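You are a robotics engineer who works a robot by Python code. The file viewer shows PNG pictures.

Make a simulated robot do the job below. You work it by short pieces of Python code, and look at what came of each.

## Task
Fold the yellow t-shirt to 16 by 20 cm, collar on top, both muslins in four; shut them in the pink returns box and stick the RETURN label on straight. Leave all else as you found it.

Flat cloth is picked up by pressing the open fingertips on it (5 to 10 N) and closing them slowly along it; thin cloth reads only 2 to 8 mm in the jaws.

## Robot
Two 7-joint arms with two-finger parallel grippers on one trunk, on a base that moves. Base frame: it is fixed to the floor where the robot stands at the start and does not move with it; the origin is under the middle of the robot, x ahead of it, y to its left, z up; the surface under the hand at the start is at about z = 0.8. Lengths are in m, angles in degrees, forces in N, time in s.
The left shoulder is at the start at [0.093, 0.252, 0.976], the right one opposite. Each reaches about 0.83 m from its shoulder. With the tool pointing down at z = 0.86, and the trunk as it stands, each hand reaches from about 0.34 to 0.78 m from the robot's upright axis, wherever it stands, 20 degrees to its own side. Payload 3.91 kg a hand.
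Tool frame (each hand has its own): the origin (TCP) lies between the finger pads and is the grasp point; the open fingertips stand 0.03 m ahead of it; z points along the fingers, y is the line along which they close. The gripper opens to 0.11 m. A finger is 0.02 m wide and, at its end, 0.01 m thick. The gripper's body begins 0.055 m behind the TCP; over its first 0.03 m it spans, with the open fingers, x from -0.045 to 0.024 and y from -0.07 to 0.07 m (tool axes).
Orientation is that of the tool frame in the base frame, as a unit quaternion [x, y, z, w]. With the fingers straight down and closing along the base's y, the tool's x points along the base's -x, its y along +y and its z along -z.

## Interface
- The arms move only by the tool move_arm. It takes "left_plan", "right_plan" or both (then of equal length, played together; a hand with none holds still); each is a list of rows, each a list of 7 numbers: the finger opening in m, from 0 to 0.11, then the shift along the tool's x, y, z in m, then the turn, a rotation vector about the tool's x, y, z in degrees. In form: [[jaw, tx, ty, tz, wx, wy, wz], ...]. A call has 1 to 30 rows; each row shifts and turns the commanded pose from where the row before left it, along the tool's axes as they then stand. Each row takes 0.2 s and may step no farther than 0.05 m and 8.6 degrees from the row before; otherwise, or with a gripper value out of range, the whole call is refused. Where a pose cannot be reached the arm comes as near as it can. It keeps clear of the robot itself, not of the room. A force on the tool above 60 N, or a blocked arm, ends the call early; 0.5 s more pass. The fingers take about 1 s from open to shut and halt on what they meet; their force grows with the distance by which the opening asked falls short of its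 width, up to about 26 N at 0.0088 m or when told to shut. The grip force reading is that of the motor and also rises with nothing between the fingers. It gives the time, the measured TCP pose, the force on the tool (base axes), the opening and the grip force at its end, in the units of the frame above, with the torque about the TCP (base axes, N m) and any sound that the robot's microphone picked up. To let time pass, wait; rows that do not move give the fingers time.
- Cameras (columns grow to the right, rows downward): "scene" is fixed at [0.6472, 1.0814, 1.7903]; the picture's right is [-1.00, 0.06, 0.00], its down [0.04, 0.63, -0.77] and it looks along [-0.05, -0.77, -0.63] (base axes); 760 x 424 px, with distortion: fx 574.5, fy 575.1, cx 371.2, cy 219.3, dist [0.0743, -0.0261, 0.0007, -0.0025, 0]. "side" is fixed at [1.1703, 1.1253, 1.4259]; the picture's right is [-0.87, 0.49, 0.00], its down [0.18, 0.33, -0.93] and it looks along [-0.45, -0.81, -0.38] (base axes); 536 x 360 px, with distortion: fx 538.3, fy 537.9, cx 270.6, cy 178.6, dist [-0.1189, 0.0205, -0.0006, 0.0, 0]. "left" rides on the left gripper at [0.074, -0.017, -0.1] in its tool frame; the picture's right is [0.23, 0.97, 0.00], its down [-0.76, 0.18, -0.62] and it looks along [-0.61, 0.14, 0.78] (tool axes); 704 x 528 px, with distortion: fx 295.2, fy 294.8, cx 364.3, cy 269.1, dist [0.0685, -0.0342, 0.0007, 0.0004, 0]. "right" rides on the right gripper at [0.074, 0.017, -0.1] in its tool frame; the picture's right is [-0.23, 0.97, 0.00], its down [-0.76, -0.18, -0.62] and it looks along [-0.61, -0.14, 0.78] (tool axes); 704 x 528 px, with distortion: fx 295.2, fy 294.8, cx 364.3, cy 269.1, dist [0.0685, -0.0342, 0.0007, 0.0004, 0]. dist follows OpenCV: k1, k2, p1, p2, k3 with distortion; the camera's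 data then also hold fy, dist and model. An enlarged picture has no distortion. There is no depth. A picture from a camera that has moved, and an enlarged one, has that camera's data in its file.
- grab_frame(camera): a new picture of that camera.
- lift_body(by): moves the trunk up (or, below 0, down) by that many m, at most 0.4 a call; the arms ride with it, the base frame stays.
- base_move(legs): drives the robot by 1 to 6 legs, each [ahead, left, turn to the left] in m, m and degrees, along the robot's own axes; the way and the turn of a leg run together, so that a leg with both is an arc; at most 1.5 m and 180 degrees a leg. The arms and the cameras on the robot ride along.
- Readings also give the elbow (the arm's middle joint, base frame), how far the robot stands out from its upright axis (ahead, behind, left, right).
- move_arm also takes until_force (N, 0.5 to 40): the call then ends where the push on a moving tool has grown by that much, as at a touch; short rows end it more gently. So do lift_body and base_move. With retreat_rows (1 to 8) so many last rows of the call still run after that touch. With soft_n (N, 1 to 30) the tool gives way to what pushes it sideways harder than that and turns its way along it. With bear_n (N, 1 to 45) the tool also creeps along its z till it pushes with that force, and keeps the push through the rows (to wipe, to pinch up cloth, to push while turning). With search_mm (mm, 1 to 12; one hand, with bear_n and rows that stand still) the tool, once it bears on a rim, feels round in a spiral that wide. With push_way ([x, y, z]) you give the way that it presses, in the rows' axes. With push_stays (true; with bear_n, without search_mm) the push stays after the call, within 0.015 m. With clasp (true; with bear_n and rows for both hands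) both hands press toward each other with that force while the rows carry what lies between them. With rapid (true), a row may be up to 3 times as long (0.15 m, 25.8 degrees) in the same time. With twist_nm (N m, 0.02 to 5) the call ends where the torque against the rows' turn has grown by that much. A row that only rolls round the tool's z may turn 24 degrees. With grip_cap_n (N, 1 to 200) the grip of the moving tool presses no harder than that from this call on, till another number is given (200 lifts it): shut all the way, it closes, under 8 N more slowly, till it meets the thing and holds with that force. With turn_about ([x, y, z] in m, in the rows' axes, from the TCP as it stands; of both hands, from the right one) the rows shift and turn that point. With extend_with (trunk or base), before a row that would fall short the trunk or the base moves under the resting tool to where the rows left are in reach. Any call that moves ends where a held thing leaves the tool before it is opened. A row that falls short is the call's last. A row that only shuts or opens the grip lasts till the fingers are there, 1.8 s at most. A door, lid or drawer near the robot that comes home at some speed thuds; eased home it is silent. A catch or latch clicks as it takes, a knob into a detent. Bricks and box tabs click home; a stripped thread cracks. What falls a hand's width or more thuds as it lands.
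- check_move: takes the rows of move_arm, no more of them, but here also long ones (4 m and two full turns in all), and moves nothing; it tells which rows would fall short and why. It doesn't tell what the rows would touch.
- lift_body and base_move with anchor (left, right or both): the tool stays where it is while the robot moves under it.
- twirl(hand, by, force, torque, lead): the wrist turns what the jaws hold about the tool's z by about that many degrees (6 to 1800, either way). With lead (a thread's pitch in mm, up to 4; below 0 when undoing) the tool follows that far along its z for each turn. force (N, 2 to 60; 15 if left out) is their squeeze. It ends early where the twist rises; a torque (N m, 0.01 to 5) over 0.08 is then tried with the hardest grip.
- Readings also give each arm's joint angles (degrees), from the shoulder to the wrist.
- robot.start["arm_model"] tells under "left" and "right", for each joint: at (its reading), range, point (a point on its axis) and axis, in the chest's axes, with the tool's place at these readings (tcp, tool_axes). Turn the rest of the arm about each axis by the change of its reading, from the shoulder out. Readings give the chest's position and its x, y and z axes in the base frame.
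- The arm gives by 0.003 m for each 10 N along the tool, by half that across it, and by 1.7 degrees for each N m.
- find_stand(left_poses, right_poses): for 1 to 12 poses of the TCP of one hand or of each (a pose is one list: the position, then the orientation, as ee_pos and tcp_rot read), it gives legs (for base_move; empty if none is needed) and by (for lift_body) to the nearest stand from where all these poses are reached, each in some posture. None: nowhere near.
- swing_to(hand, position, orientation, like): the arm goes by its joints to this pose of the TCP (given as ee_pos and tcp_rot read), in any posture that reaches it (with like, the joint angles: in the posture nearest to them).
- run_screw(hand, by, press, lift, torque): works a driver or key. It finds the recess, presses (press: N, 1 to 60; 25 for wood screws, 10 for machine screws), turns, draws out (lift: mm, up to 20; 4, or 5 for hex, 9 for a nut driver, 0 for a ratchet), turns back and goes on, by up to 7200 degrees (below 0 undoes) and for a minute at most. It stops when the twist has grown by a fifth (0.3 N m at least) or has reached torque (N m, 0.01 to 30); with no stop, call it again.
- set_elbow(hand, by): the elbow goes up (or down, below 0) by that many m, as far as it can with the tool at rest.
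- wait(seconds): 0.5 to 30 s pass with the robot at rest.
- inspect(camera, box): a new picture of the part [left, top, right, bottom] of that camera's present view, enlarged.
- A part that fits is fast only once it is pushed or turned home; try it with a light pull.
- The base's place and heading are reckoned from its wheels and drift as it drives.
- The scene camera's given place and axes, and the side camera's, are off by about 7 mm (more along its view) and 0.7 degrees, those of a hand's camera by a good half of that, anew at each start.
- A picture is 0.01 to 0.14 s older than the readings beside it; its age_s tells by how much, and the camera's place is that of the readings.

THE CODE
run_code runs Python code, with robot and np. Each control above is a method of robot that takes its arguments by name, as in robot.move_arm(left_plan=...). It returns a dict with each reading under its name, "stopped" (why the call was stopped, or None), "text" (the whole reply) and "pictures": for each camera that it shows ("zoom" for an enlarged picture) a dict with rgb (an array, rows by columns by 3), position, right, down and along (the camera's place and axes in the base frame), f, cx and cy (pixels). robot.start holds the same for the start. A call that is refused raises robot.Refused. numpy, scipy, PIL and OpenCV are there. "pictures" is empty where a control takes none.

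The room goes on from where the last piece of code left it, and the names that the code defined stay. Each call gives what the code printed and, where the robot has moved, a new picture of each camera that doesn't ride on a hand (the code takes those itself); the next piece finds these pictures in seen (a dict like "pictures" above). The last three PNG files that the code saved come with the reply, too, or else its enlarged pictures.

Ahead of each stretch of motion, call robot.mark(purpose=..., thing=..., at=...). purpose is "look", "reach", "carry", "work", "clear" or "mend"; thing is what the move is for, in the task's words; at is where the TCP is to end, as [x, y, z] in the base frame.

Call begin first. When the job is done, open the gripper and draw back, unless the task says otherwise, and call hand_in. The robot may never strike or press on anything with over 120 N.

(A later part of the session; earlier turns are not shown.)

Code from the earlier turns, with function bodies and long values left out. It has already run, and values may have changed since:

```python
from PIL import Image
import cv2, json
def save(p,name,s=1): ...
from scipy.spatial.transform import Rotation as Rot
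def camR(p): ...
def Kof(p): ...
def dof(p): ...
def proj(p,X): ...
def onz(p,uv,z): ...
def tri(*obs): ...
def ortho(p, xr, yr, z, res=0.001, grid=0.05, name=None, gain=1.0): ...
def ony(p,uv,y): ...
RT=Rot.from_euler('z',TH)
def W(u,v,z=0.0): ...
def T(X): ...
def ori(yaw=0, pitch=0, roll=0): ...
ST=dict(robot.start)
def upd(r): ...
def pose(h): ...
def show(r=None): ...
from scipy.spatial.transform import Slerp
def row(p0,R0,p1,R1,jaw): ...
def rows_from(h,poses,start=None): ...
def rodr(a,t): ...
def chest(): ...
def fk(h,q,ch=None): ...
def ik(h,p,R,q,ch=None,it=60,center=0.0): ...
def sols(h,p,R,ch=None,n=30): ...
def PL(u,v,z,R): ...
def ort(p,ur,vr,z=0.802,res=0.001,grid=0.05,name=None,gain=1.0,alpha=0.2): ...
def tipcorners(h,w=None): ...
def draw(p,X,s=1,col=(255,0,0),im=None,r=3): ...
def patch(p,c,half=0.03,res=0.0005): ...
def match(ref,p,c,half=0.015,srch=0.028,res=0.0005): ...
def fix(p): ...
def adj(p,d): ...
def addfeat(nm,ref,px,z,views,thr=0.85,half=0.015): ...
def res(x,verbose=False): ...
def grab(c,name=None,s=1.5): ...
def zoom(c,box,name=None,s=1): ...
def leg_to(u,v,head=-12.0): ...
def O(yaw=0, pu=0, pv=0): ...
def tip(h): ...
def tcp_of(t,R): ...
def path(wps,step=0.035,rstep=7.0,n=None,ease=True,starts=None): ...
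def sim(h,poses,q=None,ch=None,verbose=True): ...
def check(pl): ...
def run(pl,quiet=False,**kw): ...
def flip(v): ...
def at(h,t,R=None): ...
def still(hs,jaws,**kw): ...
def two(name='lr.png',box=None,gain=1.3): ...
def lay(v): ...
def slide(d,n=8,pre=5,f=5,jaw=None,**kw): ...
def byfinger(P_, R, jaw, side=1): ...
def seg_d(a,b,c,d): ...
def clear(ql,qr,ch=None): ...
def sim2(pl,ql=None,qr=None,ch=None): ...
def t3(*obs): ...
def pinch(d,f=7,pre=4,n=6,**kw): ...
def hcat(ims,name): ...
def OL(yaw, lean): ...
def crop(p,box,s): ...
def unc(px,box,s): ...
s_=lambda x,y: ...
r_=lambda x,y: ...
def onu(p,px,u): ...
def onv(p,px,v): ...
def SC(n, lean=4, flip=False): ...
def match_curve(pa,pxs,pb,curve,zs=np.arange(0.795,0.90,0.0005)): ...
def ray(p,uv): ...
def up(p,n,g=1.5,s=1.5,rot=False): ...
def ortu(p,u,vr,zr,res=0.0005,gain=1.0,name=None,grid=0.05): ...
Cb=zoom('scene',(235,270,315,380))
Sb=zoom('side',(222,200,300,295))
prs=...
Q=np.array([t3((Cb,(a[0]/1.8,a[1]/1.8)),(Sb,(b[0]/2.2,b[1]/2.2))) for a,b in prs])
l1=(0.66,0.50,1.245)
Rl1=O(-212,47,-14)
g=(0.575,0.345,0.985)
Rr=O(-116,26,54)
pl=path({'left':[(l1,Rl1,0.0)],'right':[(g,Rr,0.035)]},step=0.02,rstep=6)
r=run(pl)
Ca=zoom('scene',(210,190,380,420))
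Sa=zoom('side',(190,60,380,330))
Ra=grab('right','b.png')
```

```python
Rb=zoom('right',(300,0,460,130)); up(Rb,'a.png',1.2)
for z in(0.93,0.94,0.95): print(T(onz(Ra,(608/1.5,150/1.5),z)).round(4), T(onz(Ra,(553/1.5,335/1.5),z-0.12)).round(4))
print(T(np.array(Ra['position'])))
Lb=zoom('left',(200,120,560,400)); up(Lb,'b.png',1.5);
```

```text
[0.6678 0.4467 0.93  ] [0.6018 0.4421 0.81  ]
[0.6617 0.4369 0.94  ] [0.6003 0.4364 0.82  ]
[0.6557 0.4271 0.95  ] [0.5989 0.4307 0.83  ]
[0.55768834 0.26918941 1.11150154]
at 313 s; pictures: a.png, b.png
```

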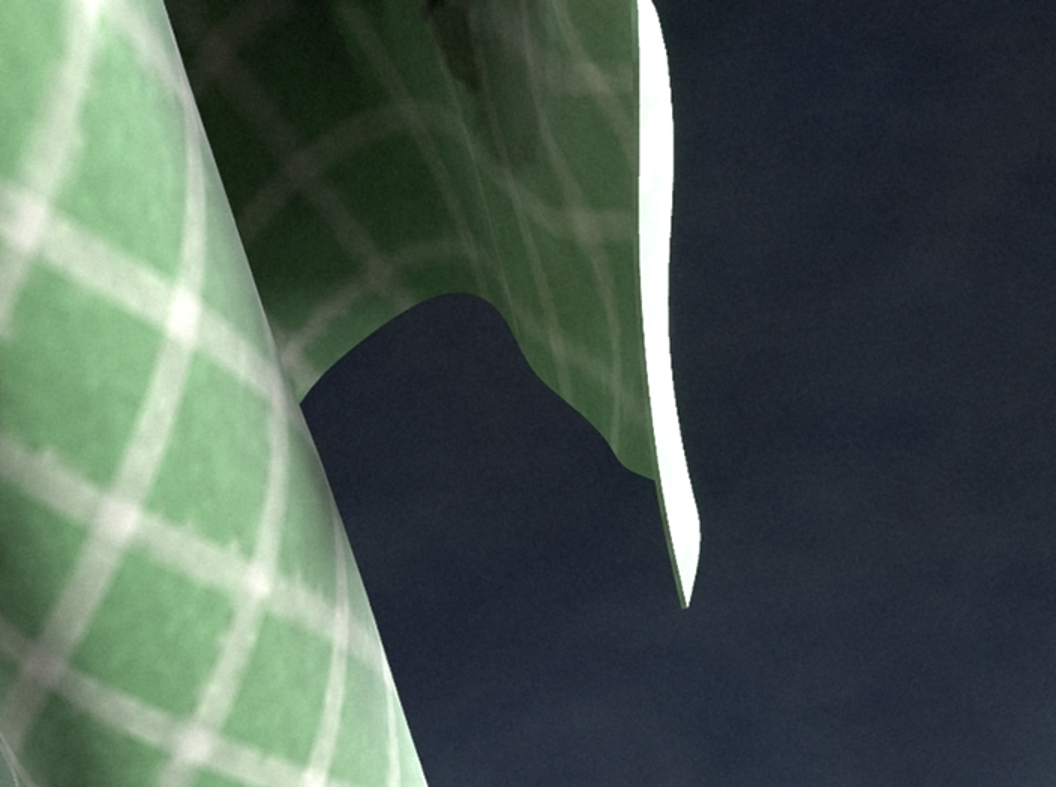

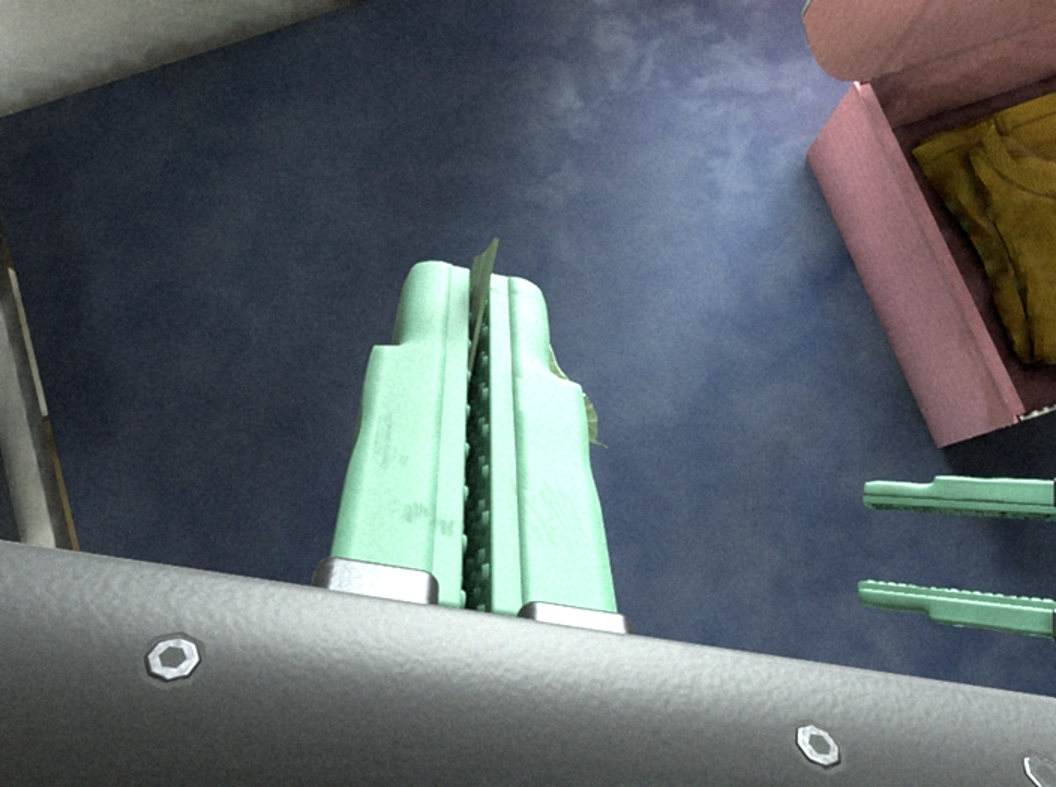

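```python
P2=t3((Rb,(686/1.5,607/1.5)),(Lb,(605/1.5,445/1.5)))
for px in [(660,490),(645,350),(638,200)]:
    d=T(ray(Rb,(px[0]/1.5,px[1]/1.5))[0]); o=T(np.array(Rb['position'])); t=np.linalg.norm(P2[:2]-o[:2])/np.linalg.norm(d[:2]); print((o+t*d).round(4))
az=62; Rr=OL(az-180,-62); z=T(Rr.apply([0,0,1])); print(z)
g=P2+np.array([0,0,0.017])+0.016*z; pre=g-0.05*z
pl=path({'right':[(pre,Rr,0.032)]},step=0.018); sim('right',pl['right']); print(g,pre)
```

```text
[0.6653 0.44   0.9361] [0.0017, 0.0017]
[0.6624 0.4418 0.952 ]
[0.6623 0.4419 0.9687]
[0.663  0.4414 0.9839]
[ 0.41451879  0.77959645 -0.46947156]
right maxerr 0.0000 at 3 min margin 24 at 0 qmin [  93.   25. -102.  100. -134.   26.   19.] qmax [ 115.   39.  -78.  120. -125.   36.   45.] elbow zmin 1.05
[0.67188244 0.45250251 0.94558845] [0.65115651 0.41352269 0.96906203]
at 313 s; pictures: none, as the robot has not moved
```

```python
az=70; Rr=OL(az-180,-72); z=T(Rr.apply([0,0,1]))
g=np.array([0.6635,0.441,0.953])+0.017*z; pre=g-0.045*z
pl=path({'right':[((0.62,0.375,0.975),None,0.032),(pre,Rr,0.032)]},step=0.02); sim('right',pl['right'])
robot.mark(purpose='reach',thing='green muslin, second corner',at=at('right',pre,Rr))
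r=run(pl)
Rc=zoom('right',(220,40,480,280)); up(Rc,'a.png',1.2);
```

```text
right maxerr 0.0000 at 7 min margin 24 at 0 qmin [  95.   27. -103.   94. -134.   15.   -9.] qmax [ 116.   39.  -86.  120. -100.   31.   45.] elbow zmin 1.06
>> ["right joints allow a turn about the tool's z of: [210.0, -240.0]"]
t 315.3 stopped None base [0.1508, 0.2941, -11.5]
  left tcp(uvz) [0.6384 0.5066 1.2655] tip [0.6602 0.5003 1.2459] zax [ 0.73 -0.21 -0.65] yax [-0.44 -0.88 -0.2 ] F [1.  0.2 0.5] jaw 0.0018 25.9 q [149, 47, -89, 108, 84, -73, -147]
  right tcp(uvz) [0.645  0.3897 0.9708] tip [0.6547 0.4165 0.9616] zax [ 0.32  0.89 -0.31] yax [ 0.94 -0.34  0.  ] F [0.1 0.  0.5] jaw 0.0315 0.1 q [111, 26, -106, 95, -145, 2, 50]
at 315 s; pictures: scene, side, a.png
```

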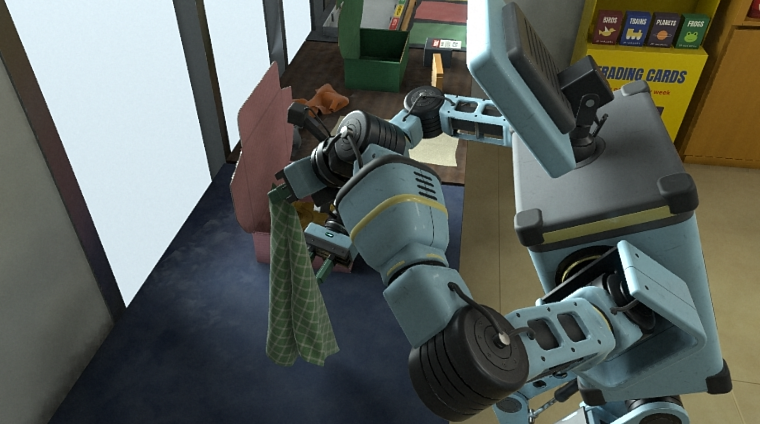

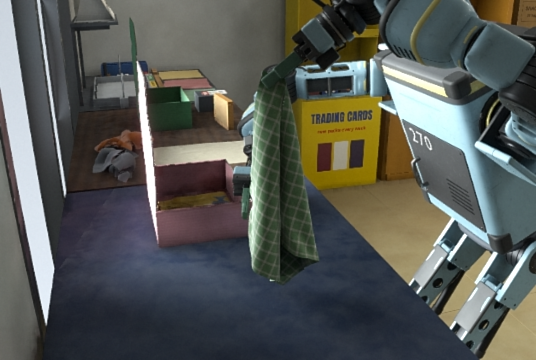

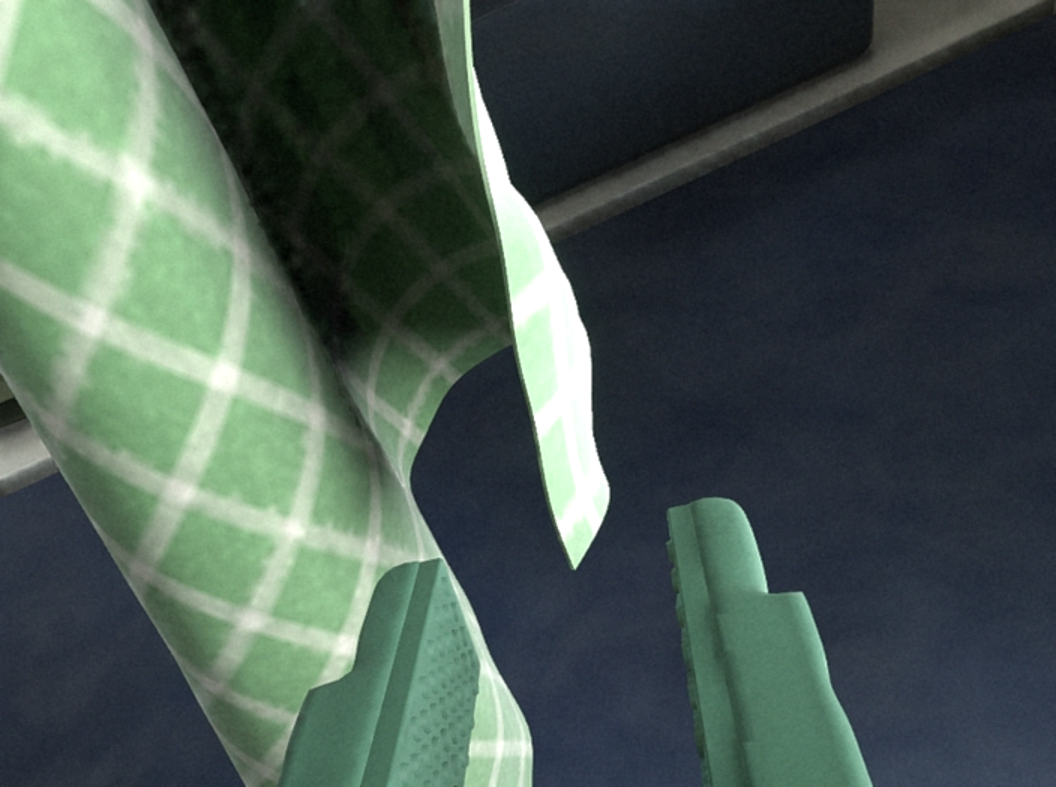

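```python
P2b=t3((Rb,(686/1.5,607/1.5)),(Rc,(575/1.5,568/1.5)),(Lb,(605/1.5,445/1.5)))
g=np.array([P2b[0]-0.001,P2b[1]+0.001,P2b[2]+0.017])+0.017*z; print(g)
assert np.linalg.norm(P2b-P2)<0.008
robot.mark(purpose='reach',thing='green muslin, second corner',at=at('right',g))
pl=path({'right':[(g,None,0.026)]},step=0.014)
r=run(pl,quiet=True)
r=pinch({'right':(0,0,0)},f=0,n=3)
Rc=zoom('right',(220,40,480,280)); up(Rc,'a.png',1.2); print(np.linalg.norm(tip('left')-tip('right')))
```

```text
[0.6639 0.4401 0.9382] [0.0016, 0.0022, 0.0026]
[0.66842516 0.45634286 0.94994671]
>> ["right joints allow a turn about the tool's z of: [210.0, -240.0]"]
t 318.6 stopped None base [0.1508, 0.2942, -11.5]
  left tcp(uvz) [0.6384 0.5067 1.2654] tip [0.6602 0.5004 1.2458] zax [ 0.73 -0.21 -0.65] yax [-0.44 -0.88 -0.2 ] F [1.  0.  0.7] jaw 0.0018 26.3 q [149, 47, -89, 108, 84, -73, -147]
  right tcp(uvz) [0.6593 0.4294 0.9599] tip [0.669  0.4563 0.9508] zax [ 0.32  0.9  -0.3 ] yax [ 0.94 -0.34 -0.  ] F [0.2 0.4 0.5] jaw 0.0018 26.1 q [109, 18, -105, 87, -143, 1, 48]
0.2983399638086005
at 319 s; pictures: scene, side, a.png
```

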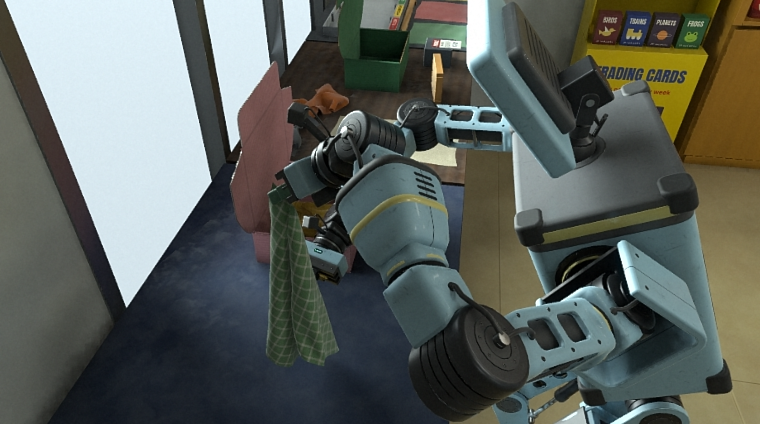

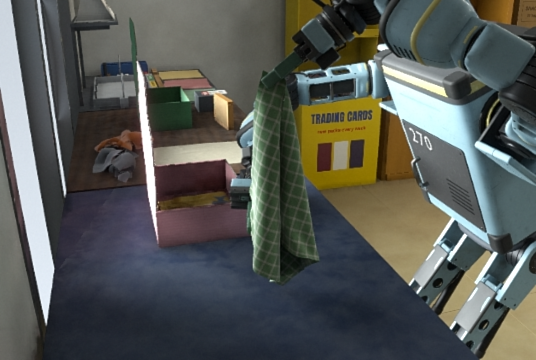

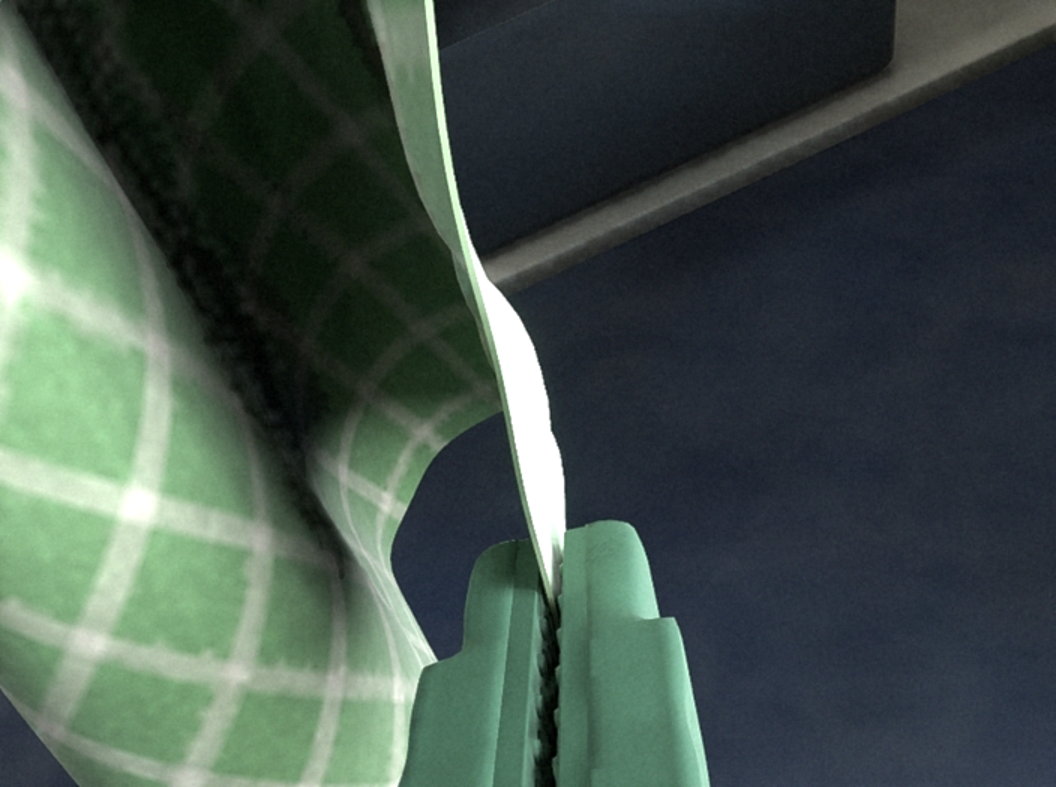

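```python
th=np.radians(20); av=np.array([-np.sin(th),np.cos(th),0]); nv=np.array([np.cos(th),np.sin(th),0]); N0=np.array([0.50,0.465,0.80]); half=0.148
def hands(x,h): c=N0+x*nv+np.array([0,0,h]); return c-half*av,c+half*av
r0=tip('right'); l0=tip('left'); r1,l1=hands(0.0,0.35)
Rr1=O(-70,14,12); Rl1=O(-210,24,-28)
def swing(r0,l0,r1,l1,Rr1,Rl1,dist,bump=0.0,ks=(0.25,0.5,0.75,1.0)):
    wr=[];wl=[]; d0=(l0-r0)/np.linalg.norm(l0-r0); d1=(l1-r1)/np.linalg.norm(l1-r1); om=np.arccos(d0@d1)
    slR=Slerp([0,1],Rot.concatenate([pose('right')[1],Rr1])); slL=Slerp([0,1],Rot.concatenate([pose('left')[1],Rl1]))
    for s in ks:
        c=(1-s)*(r0+l0)/2+s*(r1+l1)/2+np.array([0,0,bump*np.sin(np.pi*s)])
        d=(np.sin((1-s)*om)*d0+np.sin(s*om)*d1)/np.sin(om)*(dist-0.012*np.sin(np.pi*s))
        wr.append((c-d/2,slR(s),0.0)); wl.append((c+d/2,slL(s),0.0))
    return wr,wl
wr,wl=swing(r0,l0,r1,l1,Rr1,Rl1,2*half,0.03)
pl=path({'right':wr,'left':wl},step=0.02,rstep=5.0); print(len(pl['left'])); A_,B_=sim2(pl)
# the rest, for reach only
st={'right':(r1,Rr1,0.0),'left':(l1,Rl1,0.0)}
ww=[(0.12,0.22,O(-70,20,12),O(-210,24,-28)),(0.235,0.11,O(-70,24,12),O(-210,24,-28)),(0.16,0.125,O(-70,15,8),O(-210,20,-28)),(0.015,0.012,O(-70,0,0),O(-210,12,-30))]
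pl2=path({'right':[(hands(x,h)[0],a,0.0) for x,h,a,b in ww],'left':[(hands(x,h)[1],b,0.0) for x,h,a,b in ww]},step=0.02,starts=st); sim2(pl2,A_[-1],B_[-1]);
```

```text
17
left maxerr 0.0000 at 14 min margin 10 at 16 qmin [ 105.   48.  -81.  108.   83.  -92. -156.] qmax [ 143.   86.  -40.  134.  117.  -78. -148.] elbow zmin 1.17
right maxerr 0.2525 at 16 min margin 0 at 7 qmin [ 113.   -8. -147.   88. -164.  -48.   30.] qmax [ 170.   19. -108.  104. -112.    0.  102.] elbow zmin 1.13
clear min 0.190 at 16 of 17
left maxerr 0.1118 at 17 min margin 0 at 8 qmin [  36.   62.  -44.   91.   85.  -80. -172.] qmax [ 103.   87.  -26.  134.  116.  -48. -157.] elbow zmin 1.05
right maxerr 0.2549 at 17 min margin 0 at 0 qmin [ 143.  -23. -147.   51. -164.  -47.   92.] qmax [ 170.   -9. -147.  104. -164.  -31.  101.] elbow zmin 1.27
clear min 0.110 at 18 of 32
at 319 s; pictures: none, as the robot has not moved
```

```python
th=np.radians(35); av=np.array([-np.sin(th),np.cos(th),0]); nv=np.array([np.cos(th),np.sin(th),0]); N0=np.array([0.505,0.43,0.80])
r1,l1=hands(0.0,0.35); Rr1=O(-62,16,14); Rl1=O(-195,32,-14)
wr,wl=swing(r0,l0,r1,l1,Rr1,Rl1,2*half,0.03)
RR=[O(-112,34,50),O(-100,34,34),O(-82,25,22),Rr1]; wr=[(w[0],R_,0.0) for w,R_ in zip(wr,RR)]
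pl=path({'right':wr,'left':wl},step=0.02,rstep=5.5); print(len(pl['left'])); A_,B_=sim2(pl)
r=robot.check_move(**{h+'_plan':rows_from(h,p)[:30] for h,p in pl.items()}); print(r['text'])
st={'right':(r1,Rr1,0.0),'left':(l1,Rl1,0.0)}
ww=[(0.12,0.22,O(-60,20,14),O(-195,30,-14)),(0.235,0.11,O(-60,24,16),O(-195,28,-14)),(0.16,0.125,O(-58,15,10),O(-195,24,-14)),(0.015,0.012,O(-55,0,0),O(-195,20,-12))]
pl2=path({'right':[(hands(x,h)[0],a,0.0) for x,h,a,b in ww],'left':[(hands(x,h)[1],b,0.0) for x,h,a,b in ww]},step=0.02,starts=st); sim2(pl2,A_[-1],B_[-1]);
print(r1,l1,hands(0.235,0.11))
```

```text
18
left maxerr 0.0232 at 17 min margin 0 at 16 qmin [ 129.   48.  -81.  109.   82.  -96. -147.] qmax [ 143.   71.  -53.  144.  107.  -78. -115.] elbow zmin 1.20
right maxerr 0.0000 at 13 min margin 28 at 17 qmin [ 103.   20. -103.   90. -130.    5.  -40.] qmax [136.  27. -80. 109. -81.  87.  34.] elbow zmin 1.09
clear min 0.173 at 8 of 18
left hand would fall short: row 17, 18 (row 17: joint 4 at its end (1 is at the shoulder); short by 0.01 m and 0.0 degrees; the last pose is in reach with the trunk moved by -0.05 m; with extend_with the robot looks for a place from which the rows are in reach)
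left maxerr 0.0259 at 1 min margin 0 at 0 qmin [  75.   72.  -82.  113.   41.  -92. -158.] qmax [ 128.   84.  -53.  144.  105.  -56. -116.] elbow zmin 1.08
right maxerr 0.0000 at 2 min margin 8 at 17 qmin [ 107.  -15. -100.   31. -101.   58.  -72.] qmax [136.  22. -82.  96. -82.  86. -40.] elbow zmin 1.10
clear min 0.176 at 31 of 32
[0.58988931 0.3087655  1.15      ] [0.42011069 0.5512345  1.15      ] (array([0.78239004, 0.44355596, 0.91      ]), array([0.61261142, 0.68602497, 0.91      ]))
at 319 s; pictures: scene, side
```

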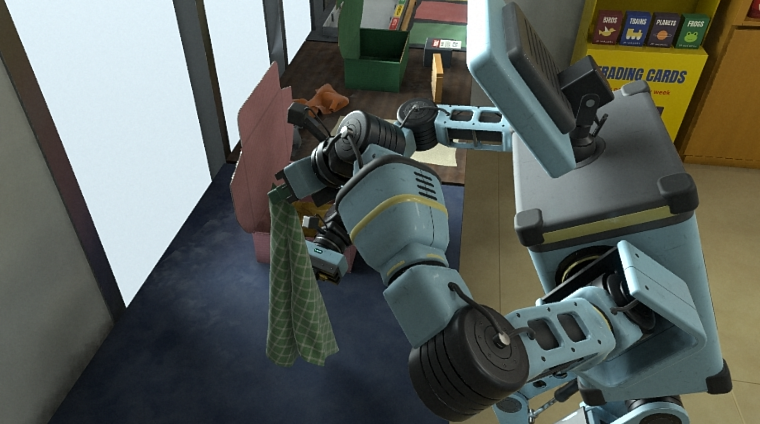

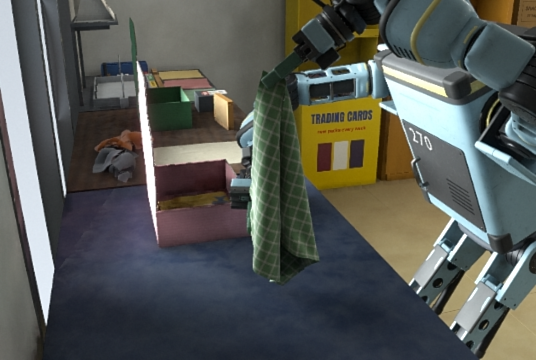

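```python
N0=np.array([0.525,0.425,0.80])
r1,l1=hands(0.0,0.35); Rr1=O(-62,16,14); Rl1=O(-195,16,-20)
wr,wl=swing(r0,l0,r1,l1,Rr1,Rl1,2*half,0.03)
RR=[O(-112,34,50),O(-100,34,34),O(-82,25,22),Rr1]; wr=[(w[0],R_,0.0) for w,R_ in zip(wr,RR)]
pl=path({'right':wr,'left':wl},step=0.02,rstep=5.5); print(len(pl['left'])); A_,B_=sim2(pl)
r=robot.check_move(**{h+'_plan':rows_from(h,p)[:30] for h,p in pl.items()}); print(r['text'])
st={'right':(r1,Rr1,0.0),'left':(l1,Rl1,0.0)}
ww=[(0.11,0.225,O(-60,22,16),O(-195,20,-16)),(0.215,0.125,O(-60,28,20),O(-195,24,-14)),(0.15,0.12,O(-58,18,12),O(-195,22,-14)),(0.015,0.012,O(-55,0,0),O(-195,18,-12))]
pl2=path({'right':[(hands(x,h)[0],a,0.0) for x,h,a,b in ww],'left':[(hands(x,h)[1],b,0.0) for x,h,a,b in ww]},step=0.02,starts=st); sim2(pl2,A_[-1],B_[-1]);
```

```text
18
left maxerr 0.0000 at 10 min margin 11 at 17 qmin [ 126.   48.  -81.  108.   83.  -98. -147.] qmax [ 143.   68.  -56.  133.  115.  -78. -123.] elbow zmin 1.19
right maxerr 0.0000 at 16 min margin 28 at 17 qmin [ 104.   20. -103.   89. -130.    5.  -44.] qmax [136.  27. -80. 107. -81.  87.  34.] elbow zmin 1.09
clear min 0.174 at 8 of 18
every row is in reach
left maxerr 0.0000 at 1 min margin 4 at 27 qmin [  80.   69.  -84.  111.   47.  -92. -157.] qmax [ 124.   76.  -56.  140.  114.  -63. -120.] elbow zmin 1.07
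right maxerr 0.0000 at 4 min margin 17 at 16 qmin [ 107.   -6.  -99.   46. -104.   54.  -65.] qmax [135.  22. -82.  93. -82.  86. -44.] elbow zmin 1.10
clear min 0.173 at 28 of 29
at 319 s; pictures: scene, side
```

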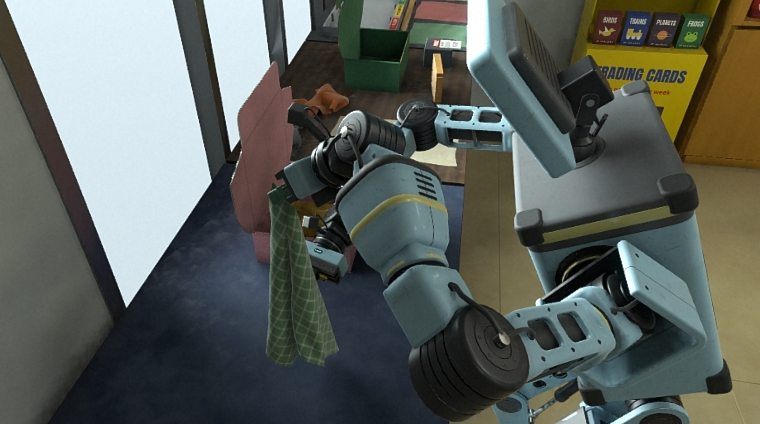

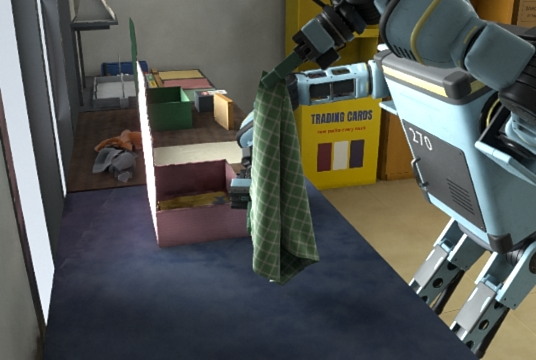

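```python
pl=path({'right':wr,'left':wl},step=0.017,rstep=4.5)
robot.mark(purpose='work',thing='green muslin (spread it)',at=at('left',l1,Rl1))
r=run(pl)
Sa=zoom('side',(220,70,480,330)); up(Sa,'a.png',1.1,2.0); L,R=two()
```

```text
>> ["left joints allow a turn about the tool's z of: [40.0, -300.0]", "right joints allow a turn about the tool's z of: [230.0, -120.0]"]
t 323.5 stopped None base [0.1508, 0.2942, -11.5]
  left tcp(uvz) [0.4322 0.5564 1.1772] tip [0.4402 0.5462 1.1501] zax [ 0.27 -0.34 -0.9 ] yax [-0.3  -0.92  0.26] F [ 2.1 -2.2  0.4] jaw 0.0018 26.2 q [146, 71, -79, 133, 118, -86, -126]
  right tcp(uvz) [0.5996 0.2986 1.178 ] tip [0.6078 0.3056 1.15  ] zax [ 0.27  0.23 -0.93] yax [0.83 0.43 0.35] F [-1.8  2.8  0.3] jaw 0.0018 25.9 q [154, 21, -106, 93, -64, 69, -49]
at 325 s; pictures: scene, side, a.png, lr.png
```

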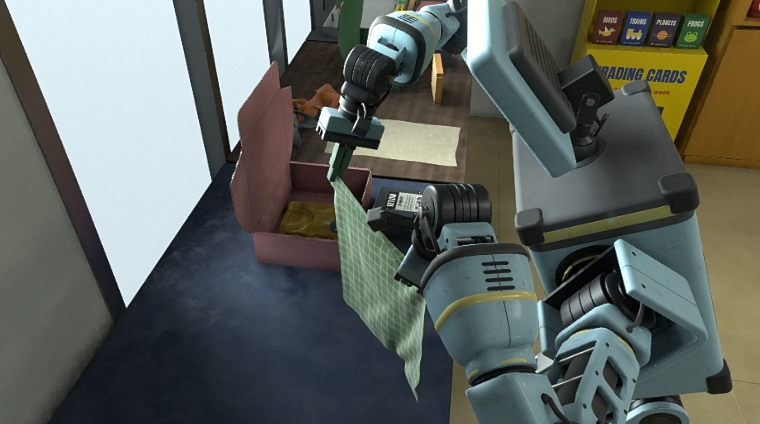

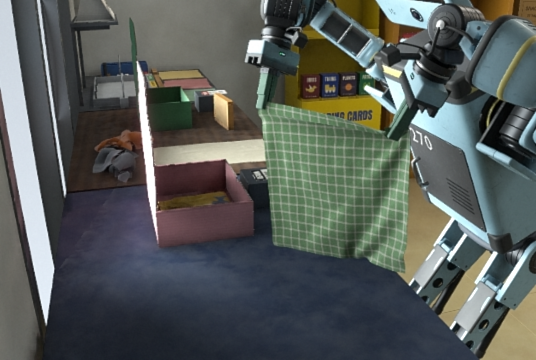

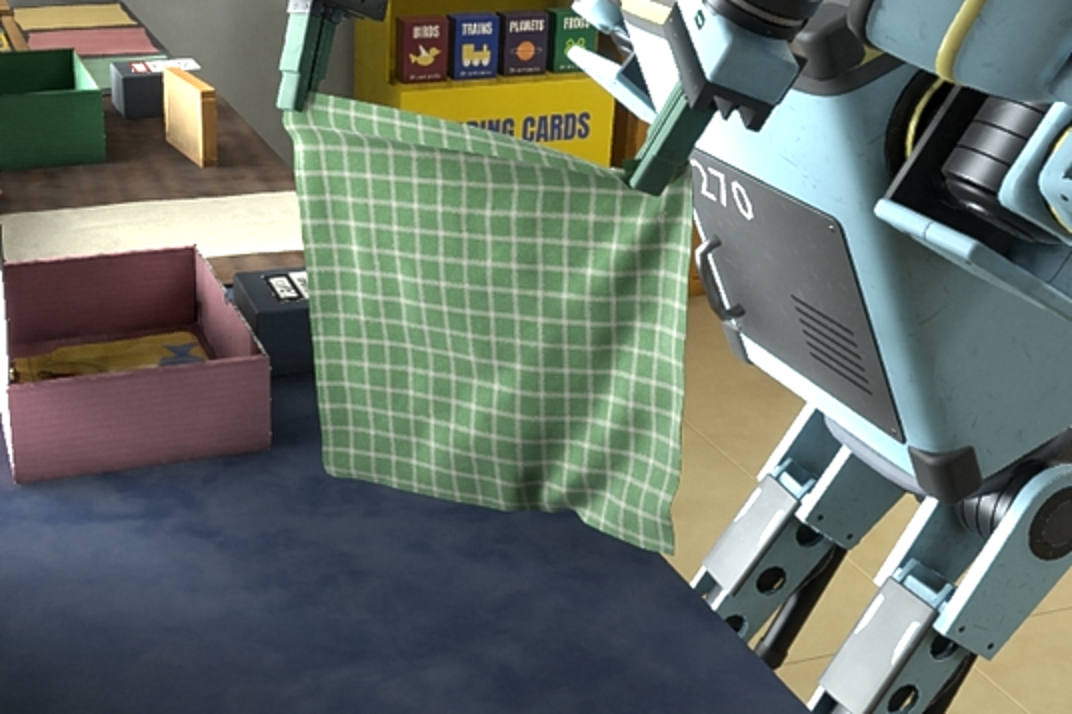

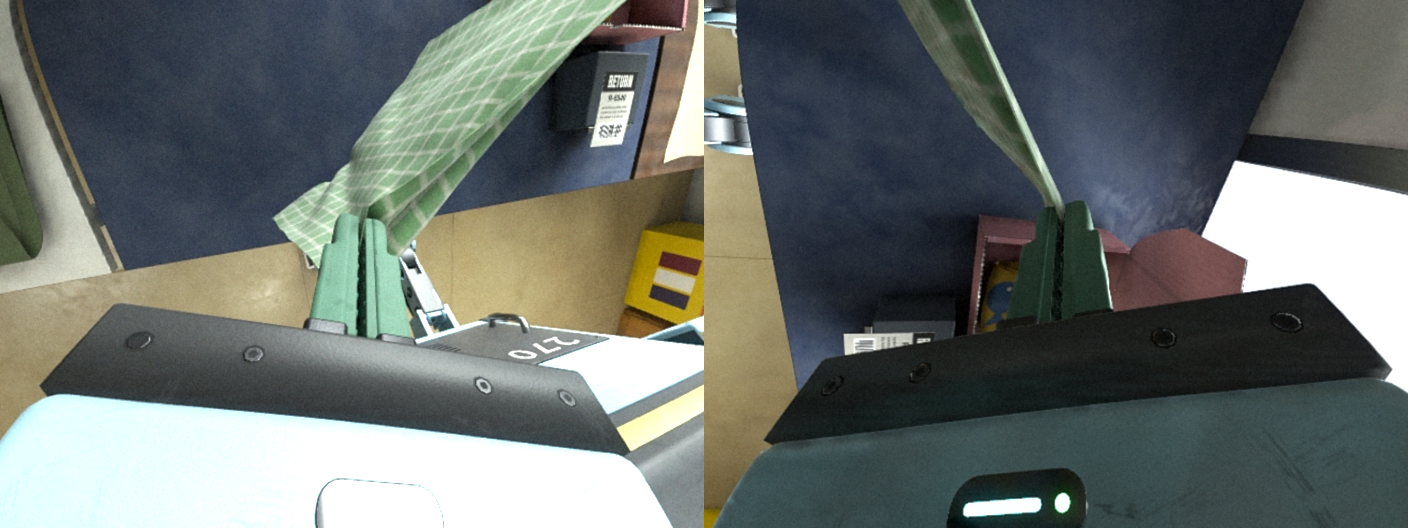

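```python
def ortp(p,o,ex,ey,xr,yr,res=0.0005,gain=1.0,name=None,grid=0.05):
    xs=np.arange(xr[0],xr[1],res); ys=np.arange(yr[1],yr[0],-res); Y,X_=np.meshgrid(ys,xs,indexing='ij')
    X=RT.apply((np.array(o)+X_[...,None]*np.array(ex)+Y[...,None]*np.array(ey)).reshape(-1,3)).reshape(Y.shape+(3,)); uv=proj(p,X).astype(np.float32)
    im=np.clip(cv2.remap(p['rgb'],uv[...,0],uv[...,1],cv2.INTER_CUBIC).astype(float)*gain,0,255).astype(np.uint8); ov=im.copy()
    gx=np.arange(np.ceil(xr[0]/grid-1e-6)*grid,xr[1],grid); gy=np.arange(np.ceil(yr[0]/grid-1e-6)*grid,yr[1],grid)
    for x in gx: c=int(round((x-xr[0])/res)); cv2.line(ov,(c,0),(c,im.shape[0]),(255,80,80),1)
    for y in gy: c=int(round((yr[1]-y)/res)); cv2.line(ov,(0,c),(im.shape[1],c),(255,80,80),1)
    im=cv2.addWeighted(im,0.6,ov,0.4,0)
    for x in gx: c=int(round((x-xr[0])/res)); cv2.putText(im,'%.2f'%x,(c+2,12),0,0.4,(0,255,255),1)
    for y in gy: c=int(round((yr[1]-y)/res)); cv2.putText(im,'%.2f'%y,(2,c-2),0,0.4,(255,255,0),1)
    if name: Image.fromarray(im).save(name)
    return im
ortp(Sa,N0,av,(0,0,1),(-0.22,0.25),(-0.02,0.40),name='a.png',gain=1.1)
Lb=zoom('left',(260,130,480,295)); up(Lb,'b.png',1.0);
```

```text
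at 325 s; pictures: a.png, b.png
```

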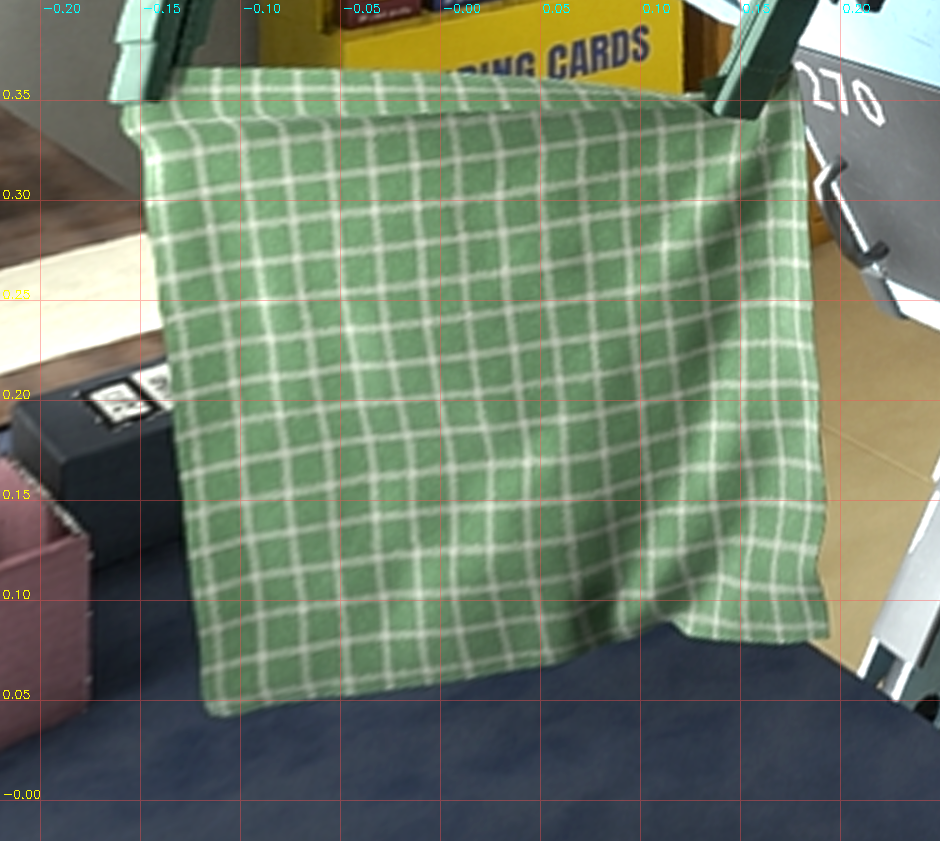

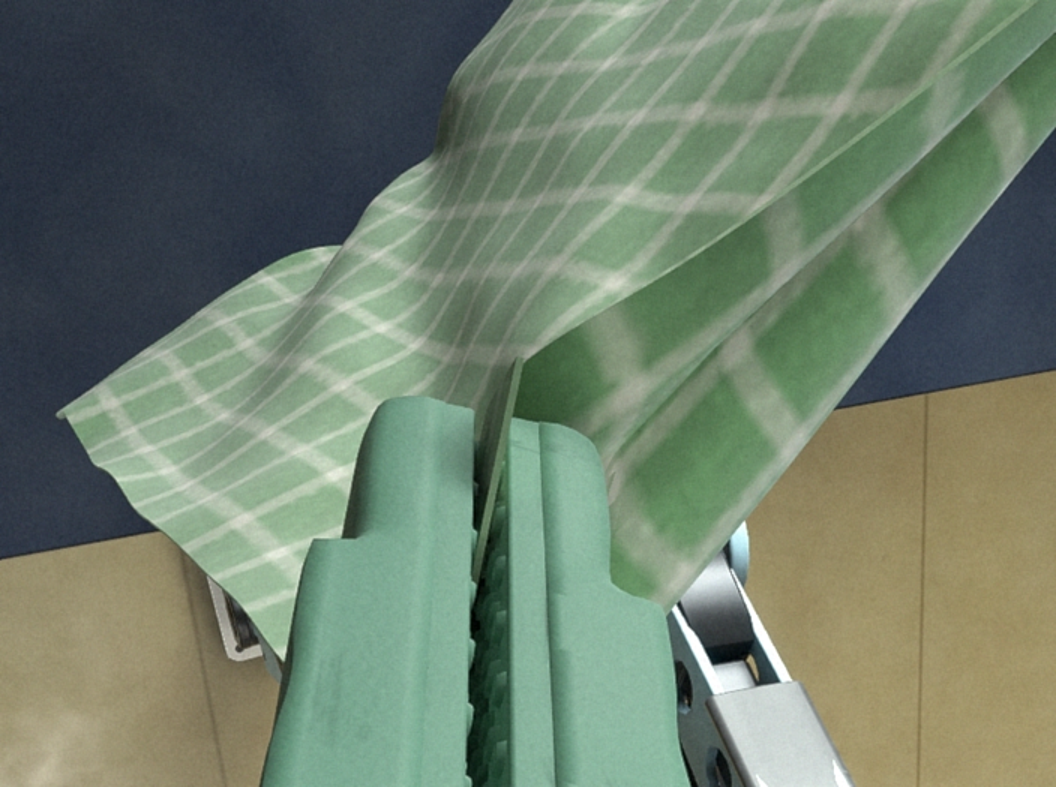

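```python
th=np.radians(16); av=np.array([-np.sin(th),np.cos(th),0]); nv=np.array([np.cos(th),np.sin(th),0]); N0=np.array([0.715,0.535,0.80]); half=0.1435
r0=tip('right'); l0=tip('left'); r1,l1=hands(0.0,0.33); Rr1=O(-74,28,12); Rl1=O(-212,28,-44)
wr,wl=swing(r0,l0,r1,l1,Rr1,Rl1,2*half+0.004,0.005,ks=(0.5,1.0)); wr[-1]=(r1,Rr1,0.0); wl[-1]=(l1,Rl1,0.0)
pl=path({'right':wr,'left':wl},step=0.02,rstep=5.5); print(len(pl['left'])); A_,B_=sim2(pl)
r=robot.check_move(**{h+'_plan':rows_from(h,p)[:30] for h,p in pl.items()}); print(r['text'])
st={'right':(r1,Rr1,0.0),'left':(l1,Rl1,0.0)}
ww=[(-0.11,0.22,O(-74,16,8),O(-208,18,-38)),(-0.215,0.125,O(-74,5,4),O(-205,10,-34)),(-0.15,0.12,O(-74,8,4),O(-195,8,-30)),(-0.015,0.012,O(-74,14,4),O(-165,0,-20))]
pl2=path({'right':[(hands(x,h)[0],a,0.0) for x,h,a,b in ww],'left':[(hands(x,h)[1],b,0.0) for x,h,a,b in ww]},step=0.02,starts=st); sim2(pl2,A_[-1],B_[-1]); print(r1,l1)
```

```text
15
left maxerr 0.0848 at 14 min margin 0 at 10 qmin [  83.   49.  -71.   85.   93.  -95. -172.] qmax [ 137.   73.  -13.  132.  116.  -80. -128.] elbow zmin 1.06
right maxerr 0.0000 at 8 min margin 20 at 14 qmin [132.  -3. -96.  52. -95.  76. -49.] qmax [147.  21. -86.  92. -72.  82. -44.] elbow zmin 1.25
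clear min 0.194 at 1 of 15
left hand would fall short: row 12, 13, 14, 15 (row 12: joint 7 at its end (1 is at the shoulder); short by 0.014 m and 2.0 degrees; another posture of the arm reaches the last pose; with extend_with the robot looks for a place from which the rows are in reach)
left maxerr 0.0800 at 0 min margin 0 at 0 qmin [  24.   49.  -62.   70.   89.  -95. -172.] qmax [  85.   69.    6.  128.   97.  -78. -150.] elbow zmin 1.01
right maxerr 0.0000 at 1 min margin 8 at 28 qmin [ 103.  -15.  -97.   30. -102.   67.  -58.] qmax [132.  14. -87. 101. -92.  80. -19.] elbow zmin 1.09
clear min 0.151 at 28 of 29
[0.75455396 0.39705895 1.13      ] [0.67544604 0.67294105 1.13      ]
at 325 s; pictures: scene, side
```

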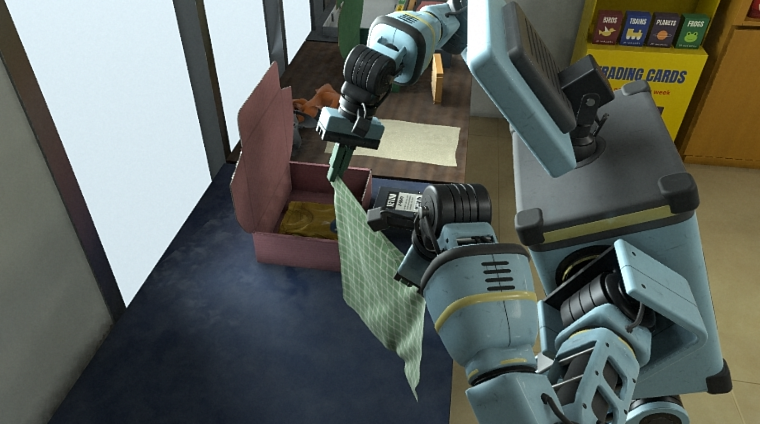

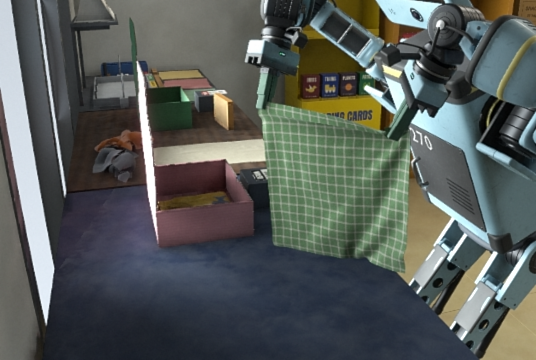

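```python
Dl=np.array([0.014,0.12,0]); N0w=np.array([0.715,0.535,0.80]); N0=N0w-Dl
r1,l1=hands(0.0,0.33); Rr1=O(-74,24,8); Rl1=O(-200,24,-40)
wr,wl=swing(r0,l0,r1,l1,Rr1,Rl1,2*half+0.004,0.005,ks=(0.5,1.0)); wr[-1]=(r1,Rr1,0.0); wl[-1]=(l1,Rl1,0.0)
pl=path({'right':wr,'left':wl},step=0.02,rstep=5.5); print(len(pl['left'])); A_,B_=sim2(pl)
r=robot.check_move(**{h+'_plan':rows_from(h,p)[:30] for h,p in pl.items()}); print(r['text'])
st={'right':(r1,Rr1,0.0),'left':(l1,Rl1,0.0)}
ww=[(-0.11,0.22,O(-74,14,5),O(-198,15,-36)),(-0.215,0.125,O(-74,4,2),O(-196,8,-32)),(-0.15,0.12,O(-74,6,2),O(-188,6,-28)),(-0.015,0.012,O(-74,10,2),O(-165,0,-20))]
pl2=path({'right':[(hands(x,h)[0],a,0.0) for x,h,a,b in ww],'left':[(hands(x,h)[1],b,0.0) for x,h,a,b in ww]},step=0.02,starts=st); sim2(pl2,A_[-1],B_[-1]); N0=N0w; print(leg_to(0.10,0.439),ST['stands out'])
```

```text
13
left maxerr 0.0000 at 8 min margin 12 at 0 qmin [ 101.   54.  -71.   98.  100.  -87. -159.] qmax [ 137.   70.  -48.  132.  116.  -77. -127.] elbow zmin 1.12
right maxerr 0.0000 at 11 min margin 23 at 0 qmin [133.  15. -96.  69. -92.  76. -50.] qmax [147.  22. -86.  92. -72.  84. -45.] elbow zmin 1.26
clear min 0.191 at 4 of 13
every row is in reach
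left maxerr 0.0000 at 14 min margin 6 at 15 qmin [  77.   44.  -73.   83.   85.  -78. -158.] qmax [ 100.   69.  -45.  138.  100.  -65. -130.] elbow zmin 1.05
right maxerr 0.0000 at 22 min margin 29 at 14 qmin [ 105.    9.  -97.   59. -101.   71.  -53.] qmax [133.  33. -88. 115. -91.  83. -24.] elbow zmin 1.09
clear min 0.148 at 28 of 29
[0.014185931796152858, 0.11981551621705211, -0.5] [0.56, 0.28, 0.62, 0.41]
at 325 s; pictures: scene, side
```

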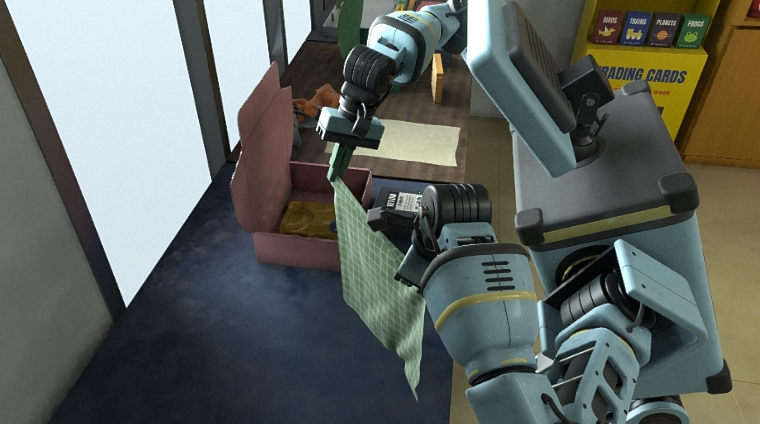

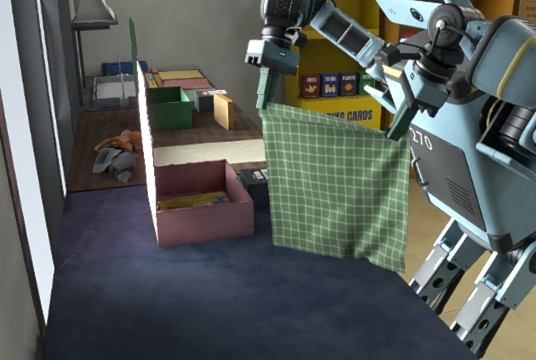

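```python
r1,l1=hands(0.0,0.335)
robot.mark(purpose='carry',thing='green muslin',at=at('left',l1,Rl1))
r=upd(robot.base_move(legs=[leg_to(0.10,0.439)])); show()
r0=tip('right'); l0=tip('left')
wr,wl=swing(r0,l0,r1,l1,Rr1,Rl1,2*half+0.004,0.005,ks=(0.5,1.0)); wr[-1]=(r1,Rr1,0.0); wl[-1]=(l1,Rl1,0.0)
pl=path({'right':wr,'left':wl},step=0.018,rstep=5); sim2(pl)
r=run(pl)
Sa=zoom('side',(150,70,450,360)); up(Sa,'a.png',1.1,2.0); L,R=two()
```

```text
t 326.9 stopped None base [0.1883, 0.4034, -12.4]
  left tcp(uvz) [0.4492 0.6691 1.1767] tip [0.4571 0.6589 1.1496] zax [ 0.26 -0.34 -0.9 ] yax [-0.31 -0.92  0.26] F [ 1.7 -2.6  0.7] jaw 0.0018 26.3 q [145, 71, -79, 133, 118, -86, -126]
  right tcp(uvz) [0.6136 0.4099 1.1775] tip [0.6219 0.4169 1.1495] zax [ 0.28  0.23 -0.93] yax [0.84 0.42 0.35] F [-1.8  2.6  0.2] jaw 0.0018 25.8 q [154, 21, -106, 93, -64, 69, -49]
left maxerr 0.0000 at 13 min margin 12 at 0 qmin [ 101.   55.  -71.   98.  101.  -88. -159.] qmax [ 137.   70.  -47.  132.  116.  -78. -126.] elbow zmin 1.12
right maxerr 0.0000 at 7 min margin 23 at 0 qmin [133.  13. -96.  67. -91.  76. -51.] qmax [147.  22. -86.  92. -72.  85. -45.] elbow zmin 1.26
clear min 0.190 at 4 of 14
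>> ["left joints allow a turn about the tool's z of: [10.0, -360.0]", "right joints allow a turn about the tool's z of: [240.0, -120.0]"]
t 330.6 stopped None base [0.1883, 0.4035, -12.4]
  left tcp(uvz) [0.6643 0.6912 1.1555] tip [0.6756 0.6726 1.1348] zax [ 0.38 -0.62 -0.69] yax [-0.44 -0.77  0.45] F [ 0.1 -0.1  0.1] jaw 0.0018 26.1 q [126, 62, -82, 98, 114, -64, -163]
  right tcp(uvz) [0.7419 0.3931 1.1623] tip [0.7541 0.3973 1.1352] zax [ 0.41  0.14 -0.9 ] yax [0.87 0.24 0.43] F [-0.4  0.3  0.5] jaw 0.0018 25.7 q [146, 11, -110, 67, -72, 69, -53]
at 333 s; pictures: scene, side, a.png, lr.png
```

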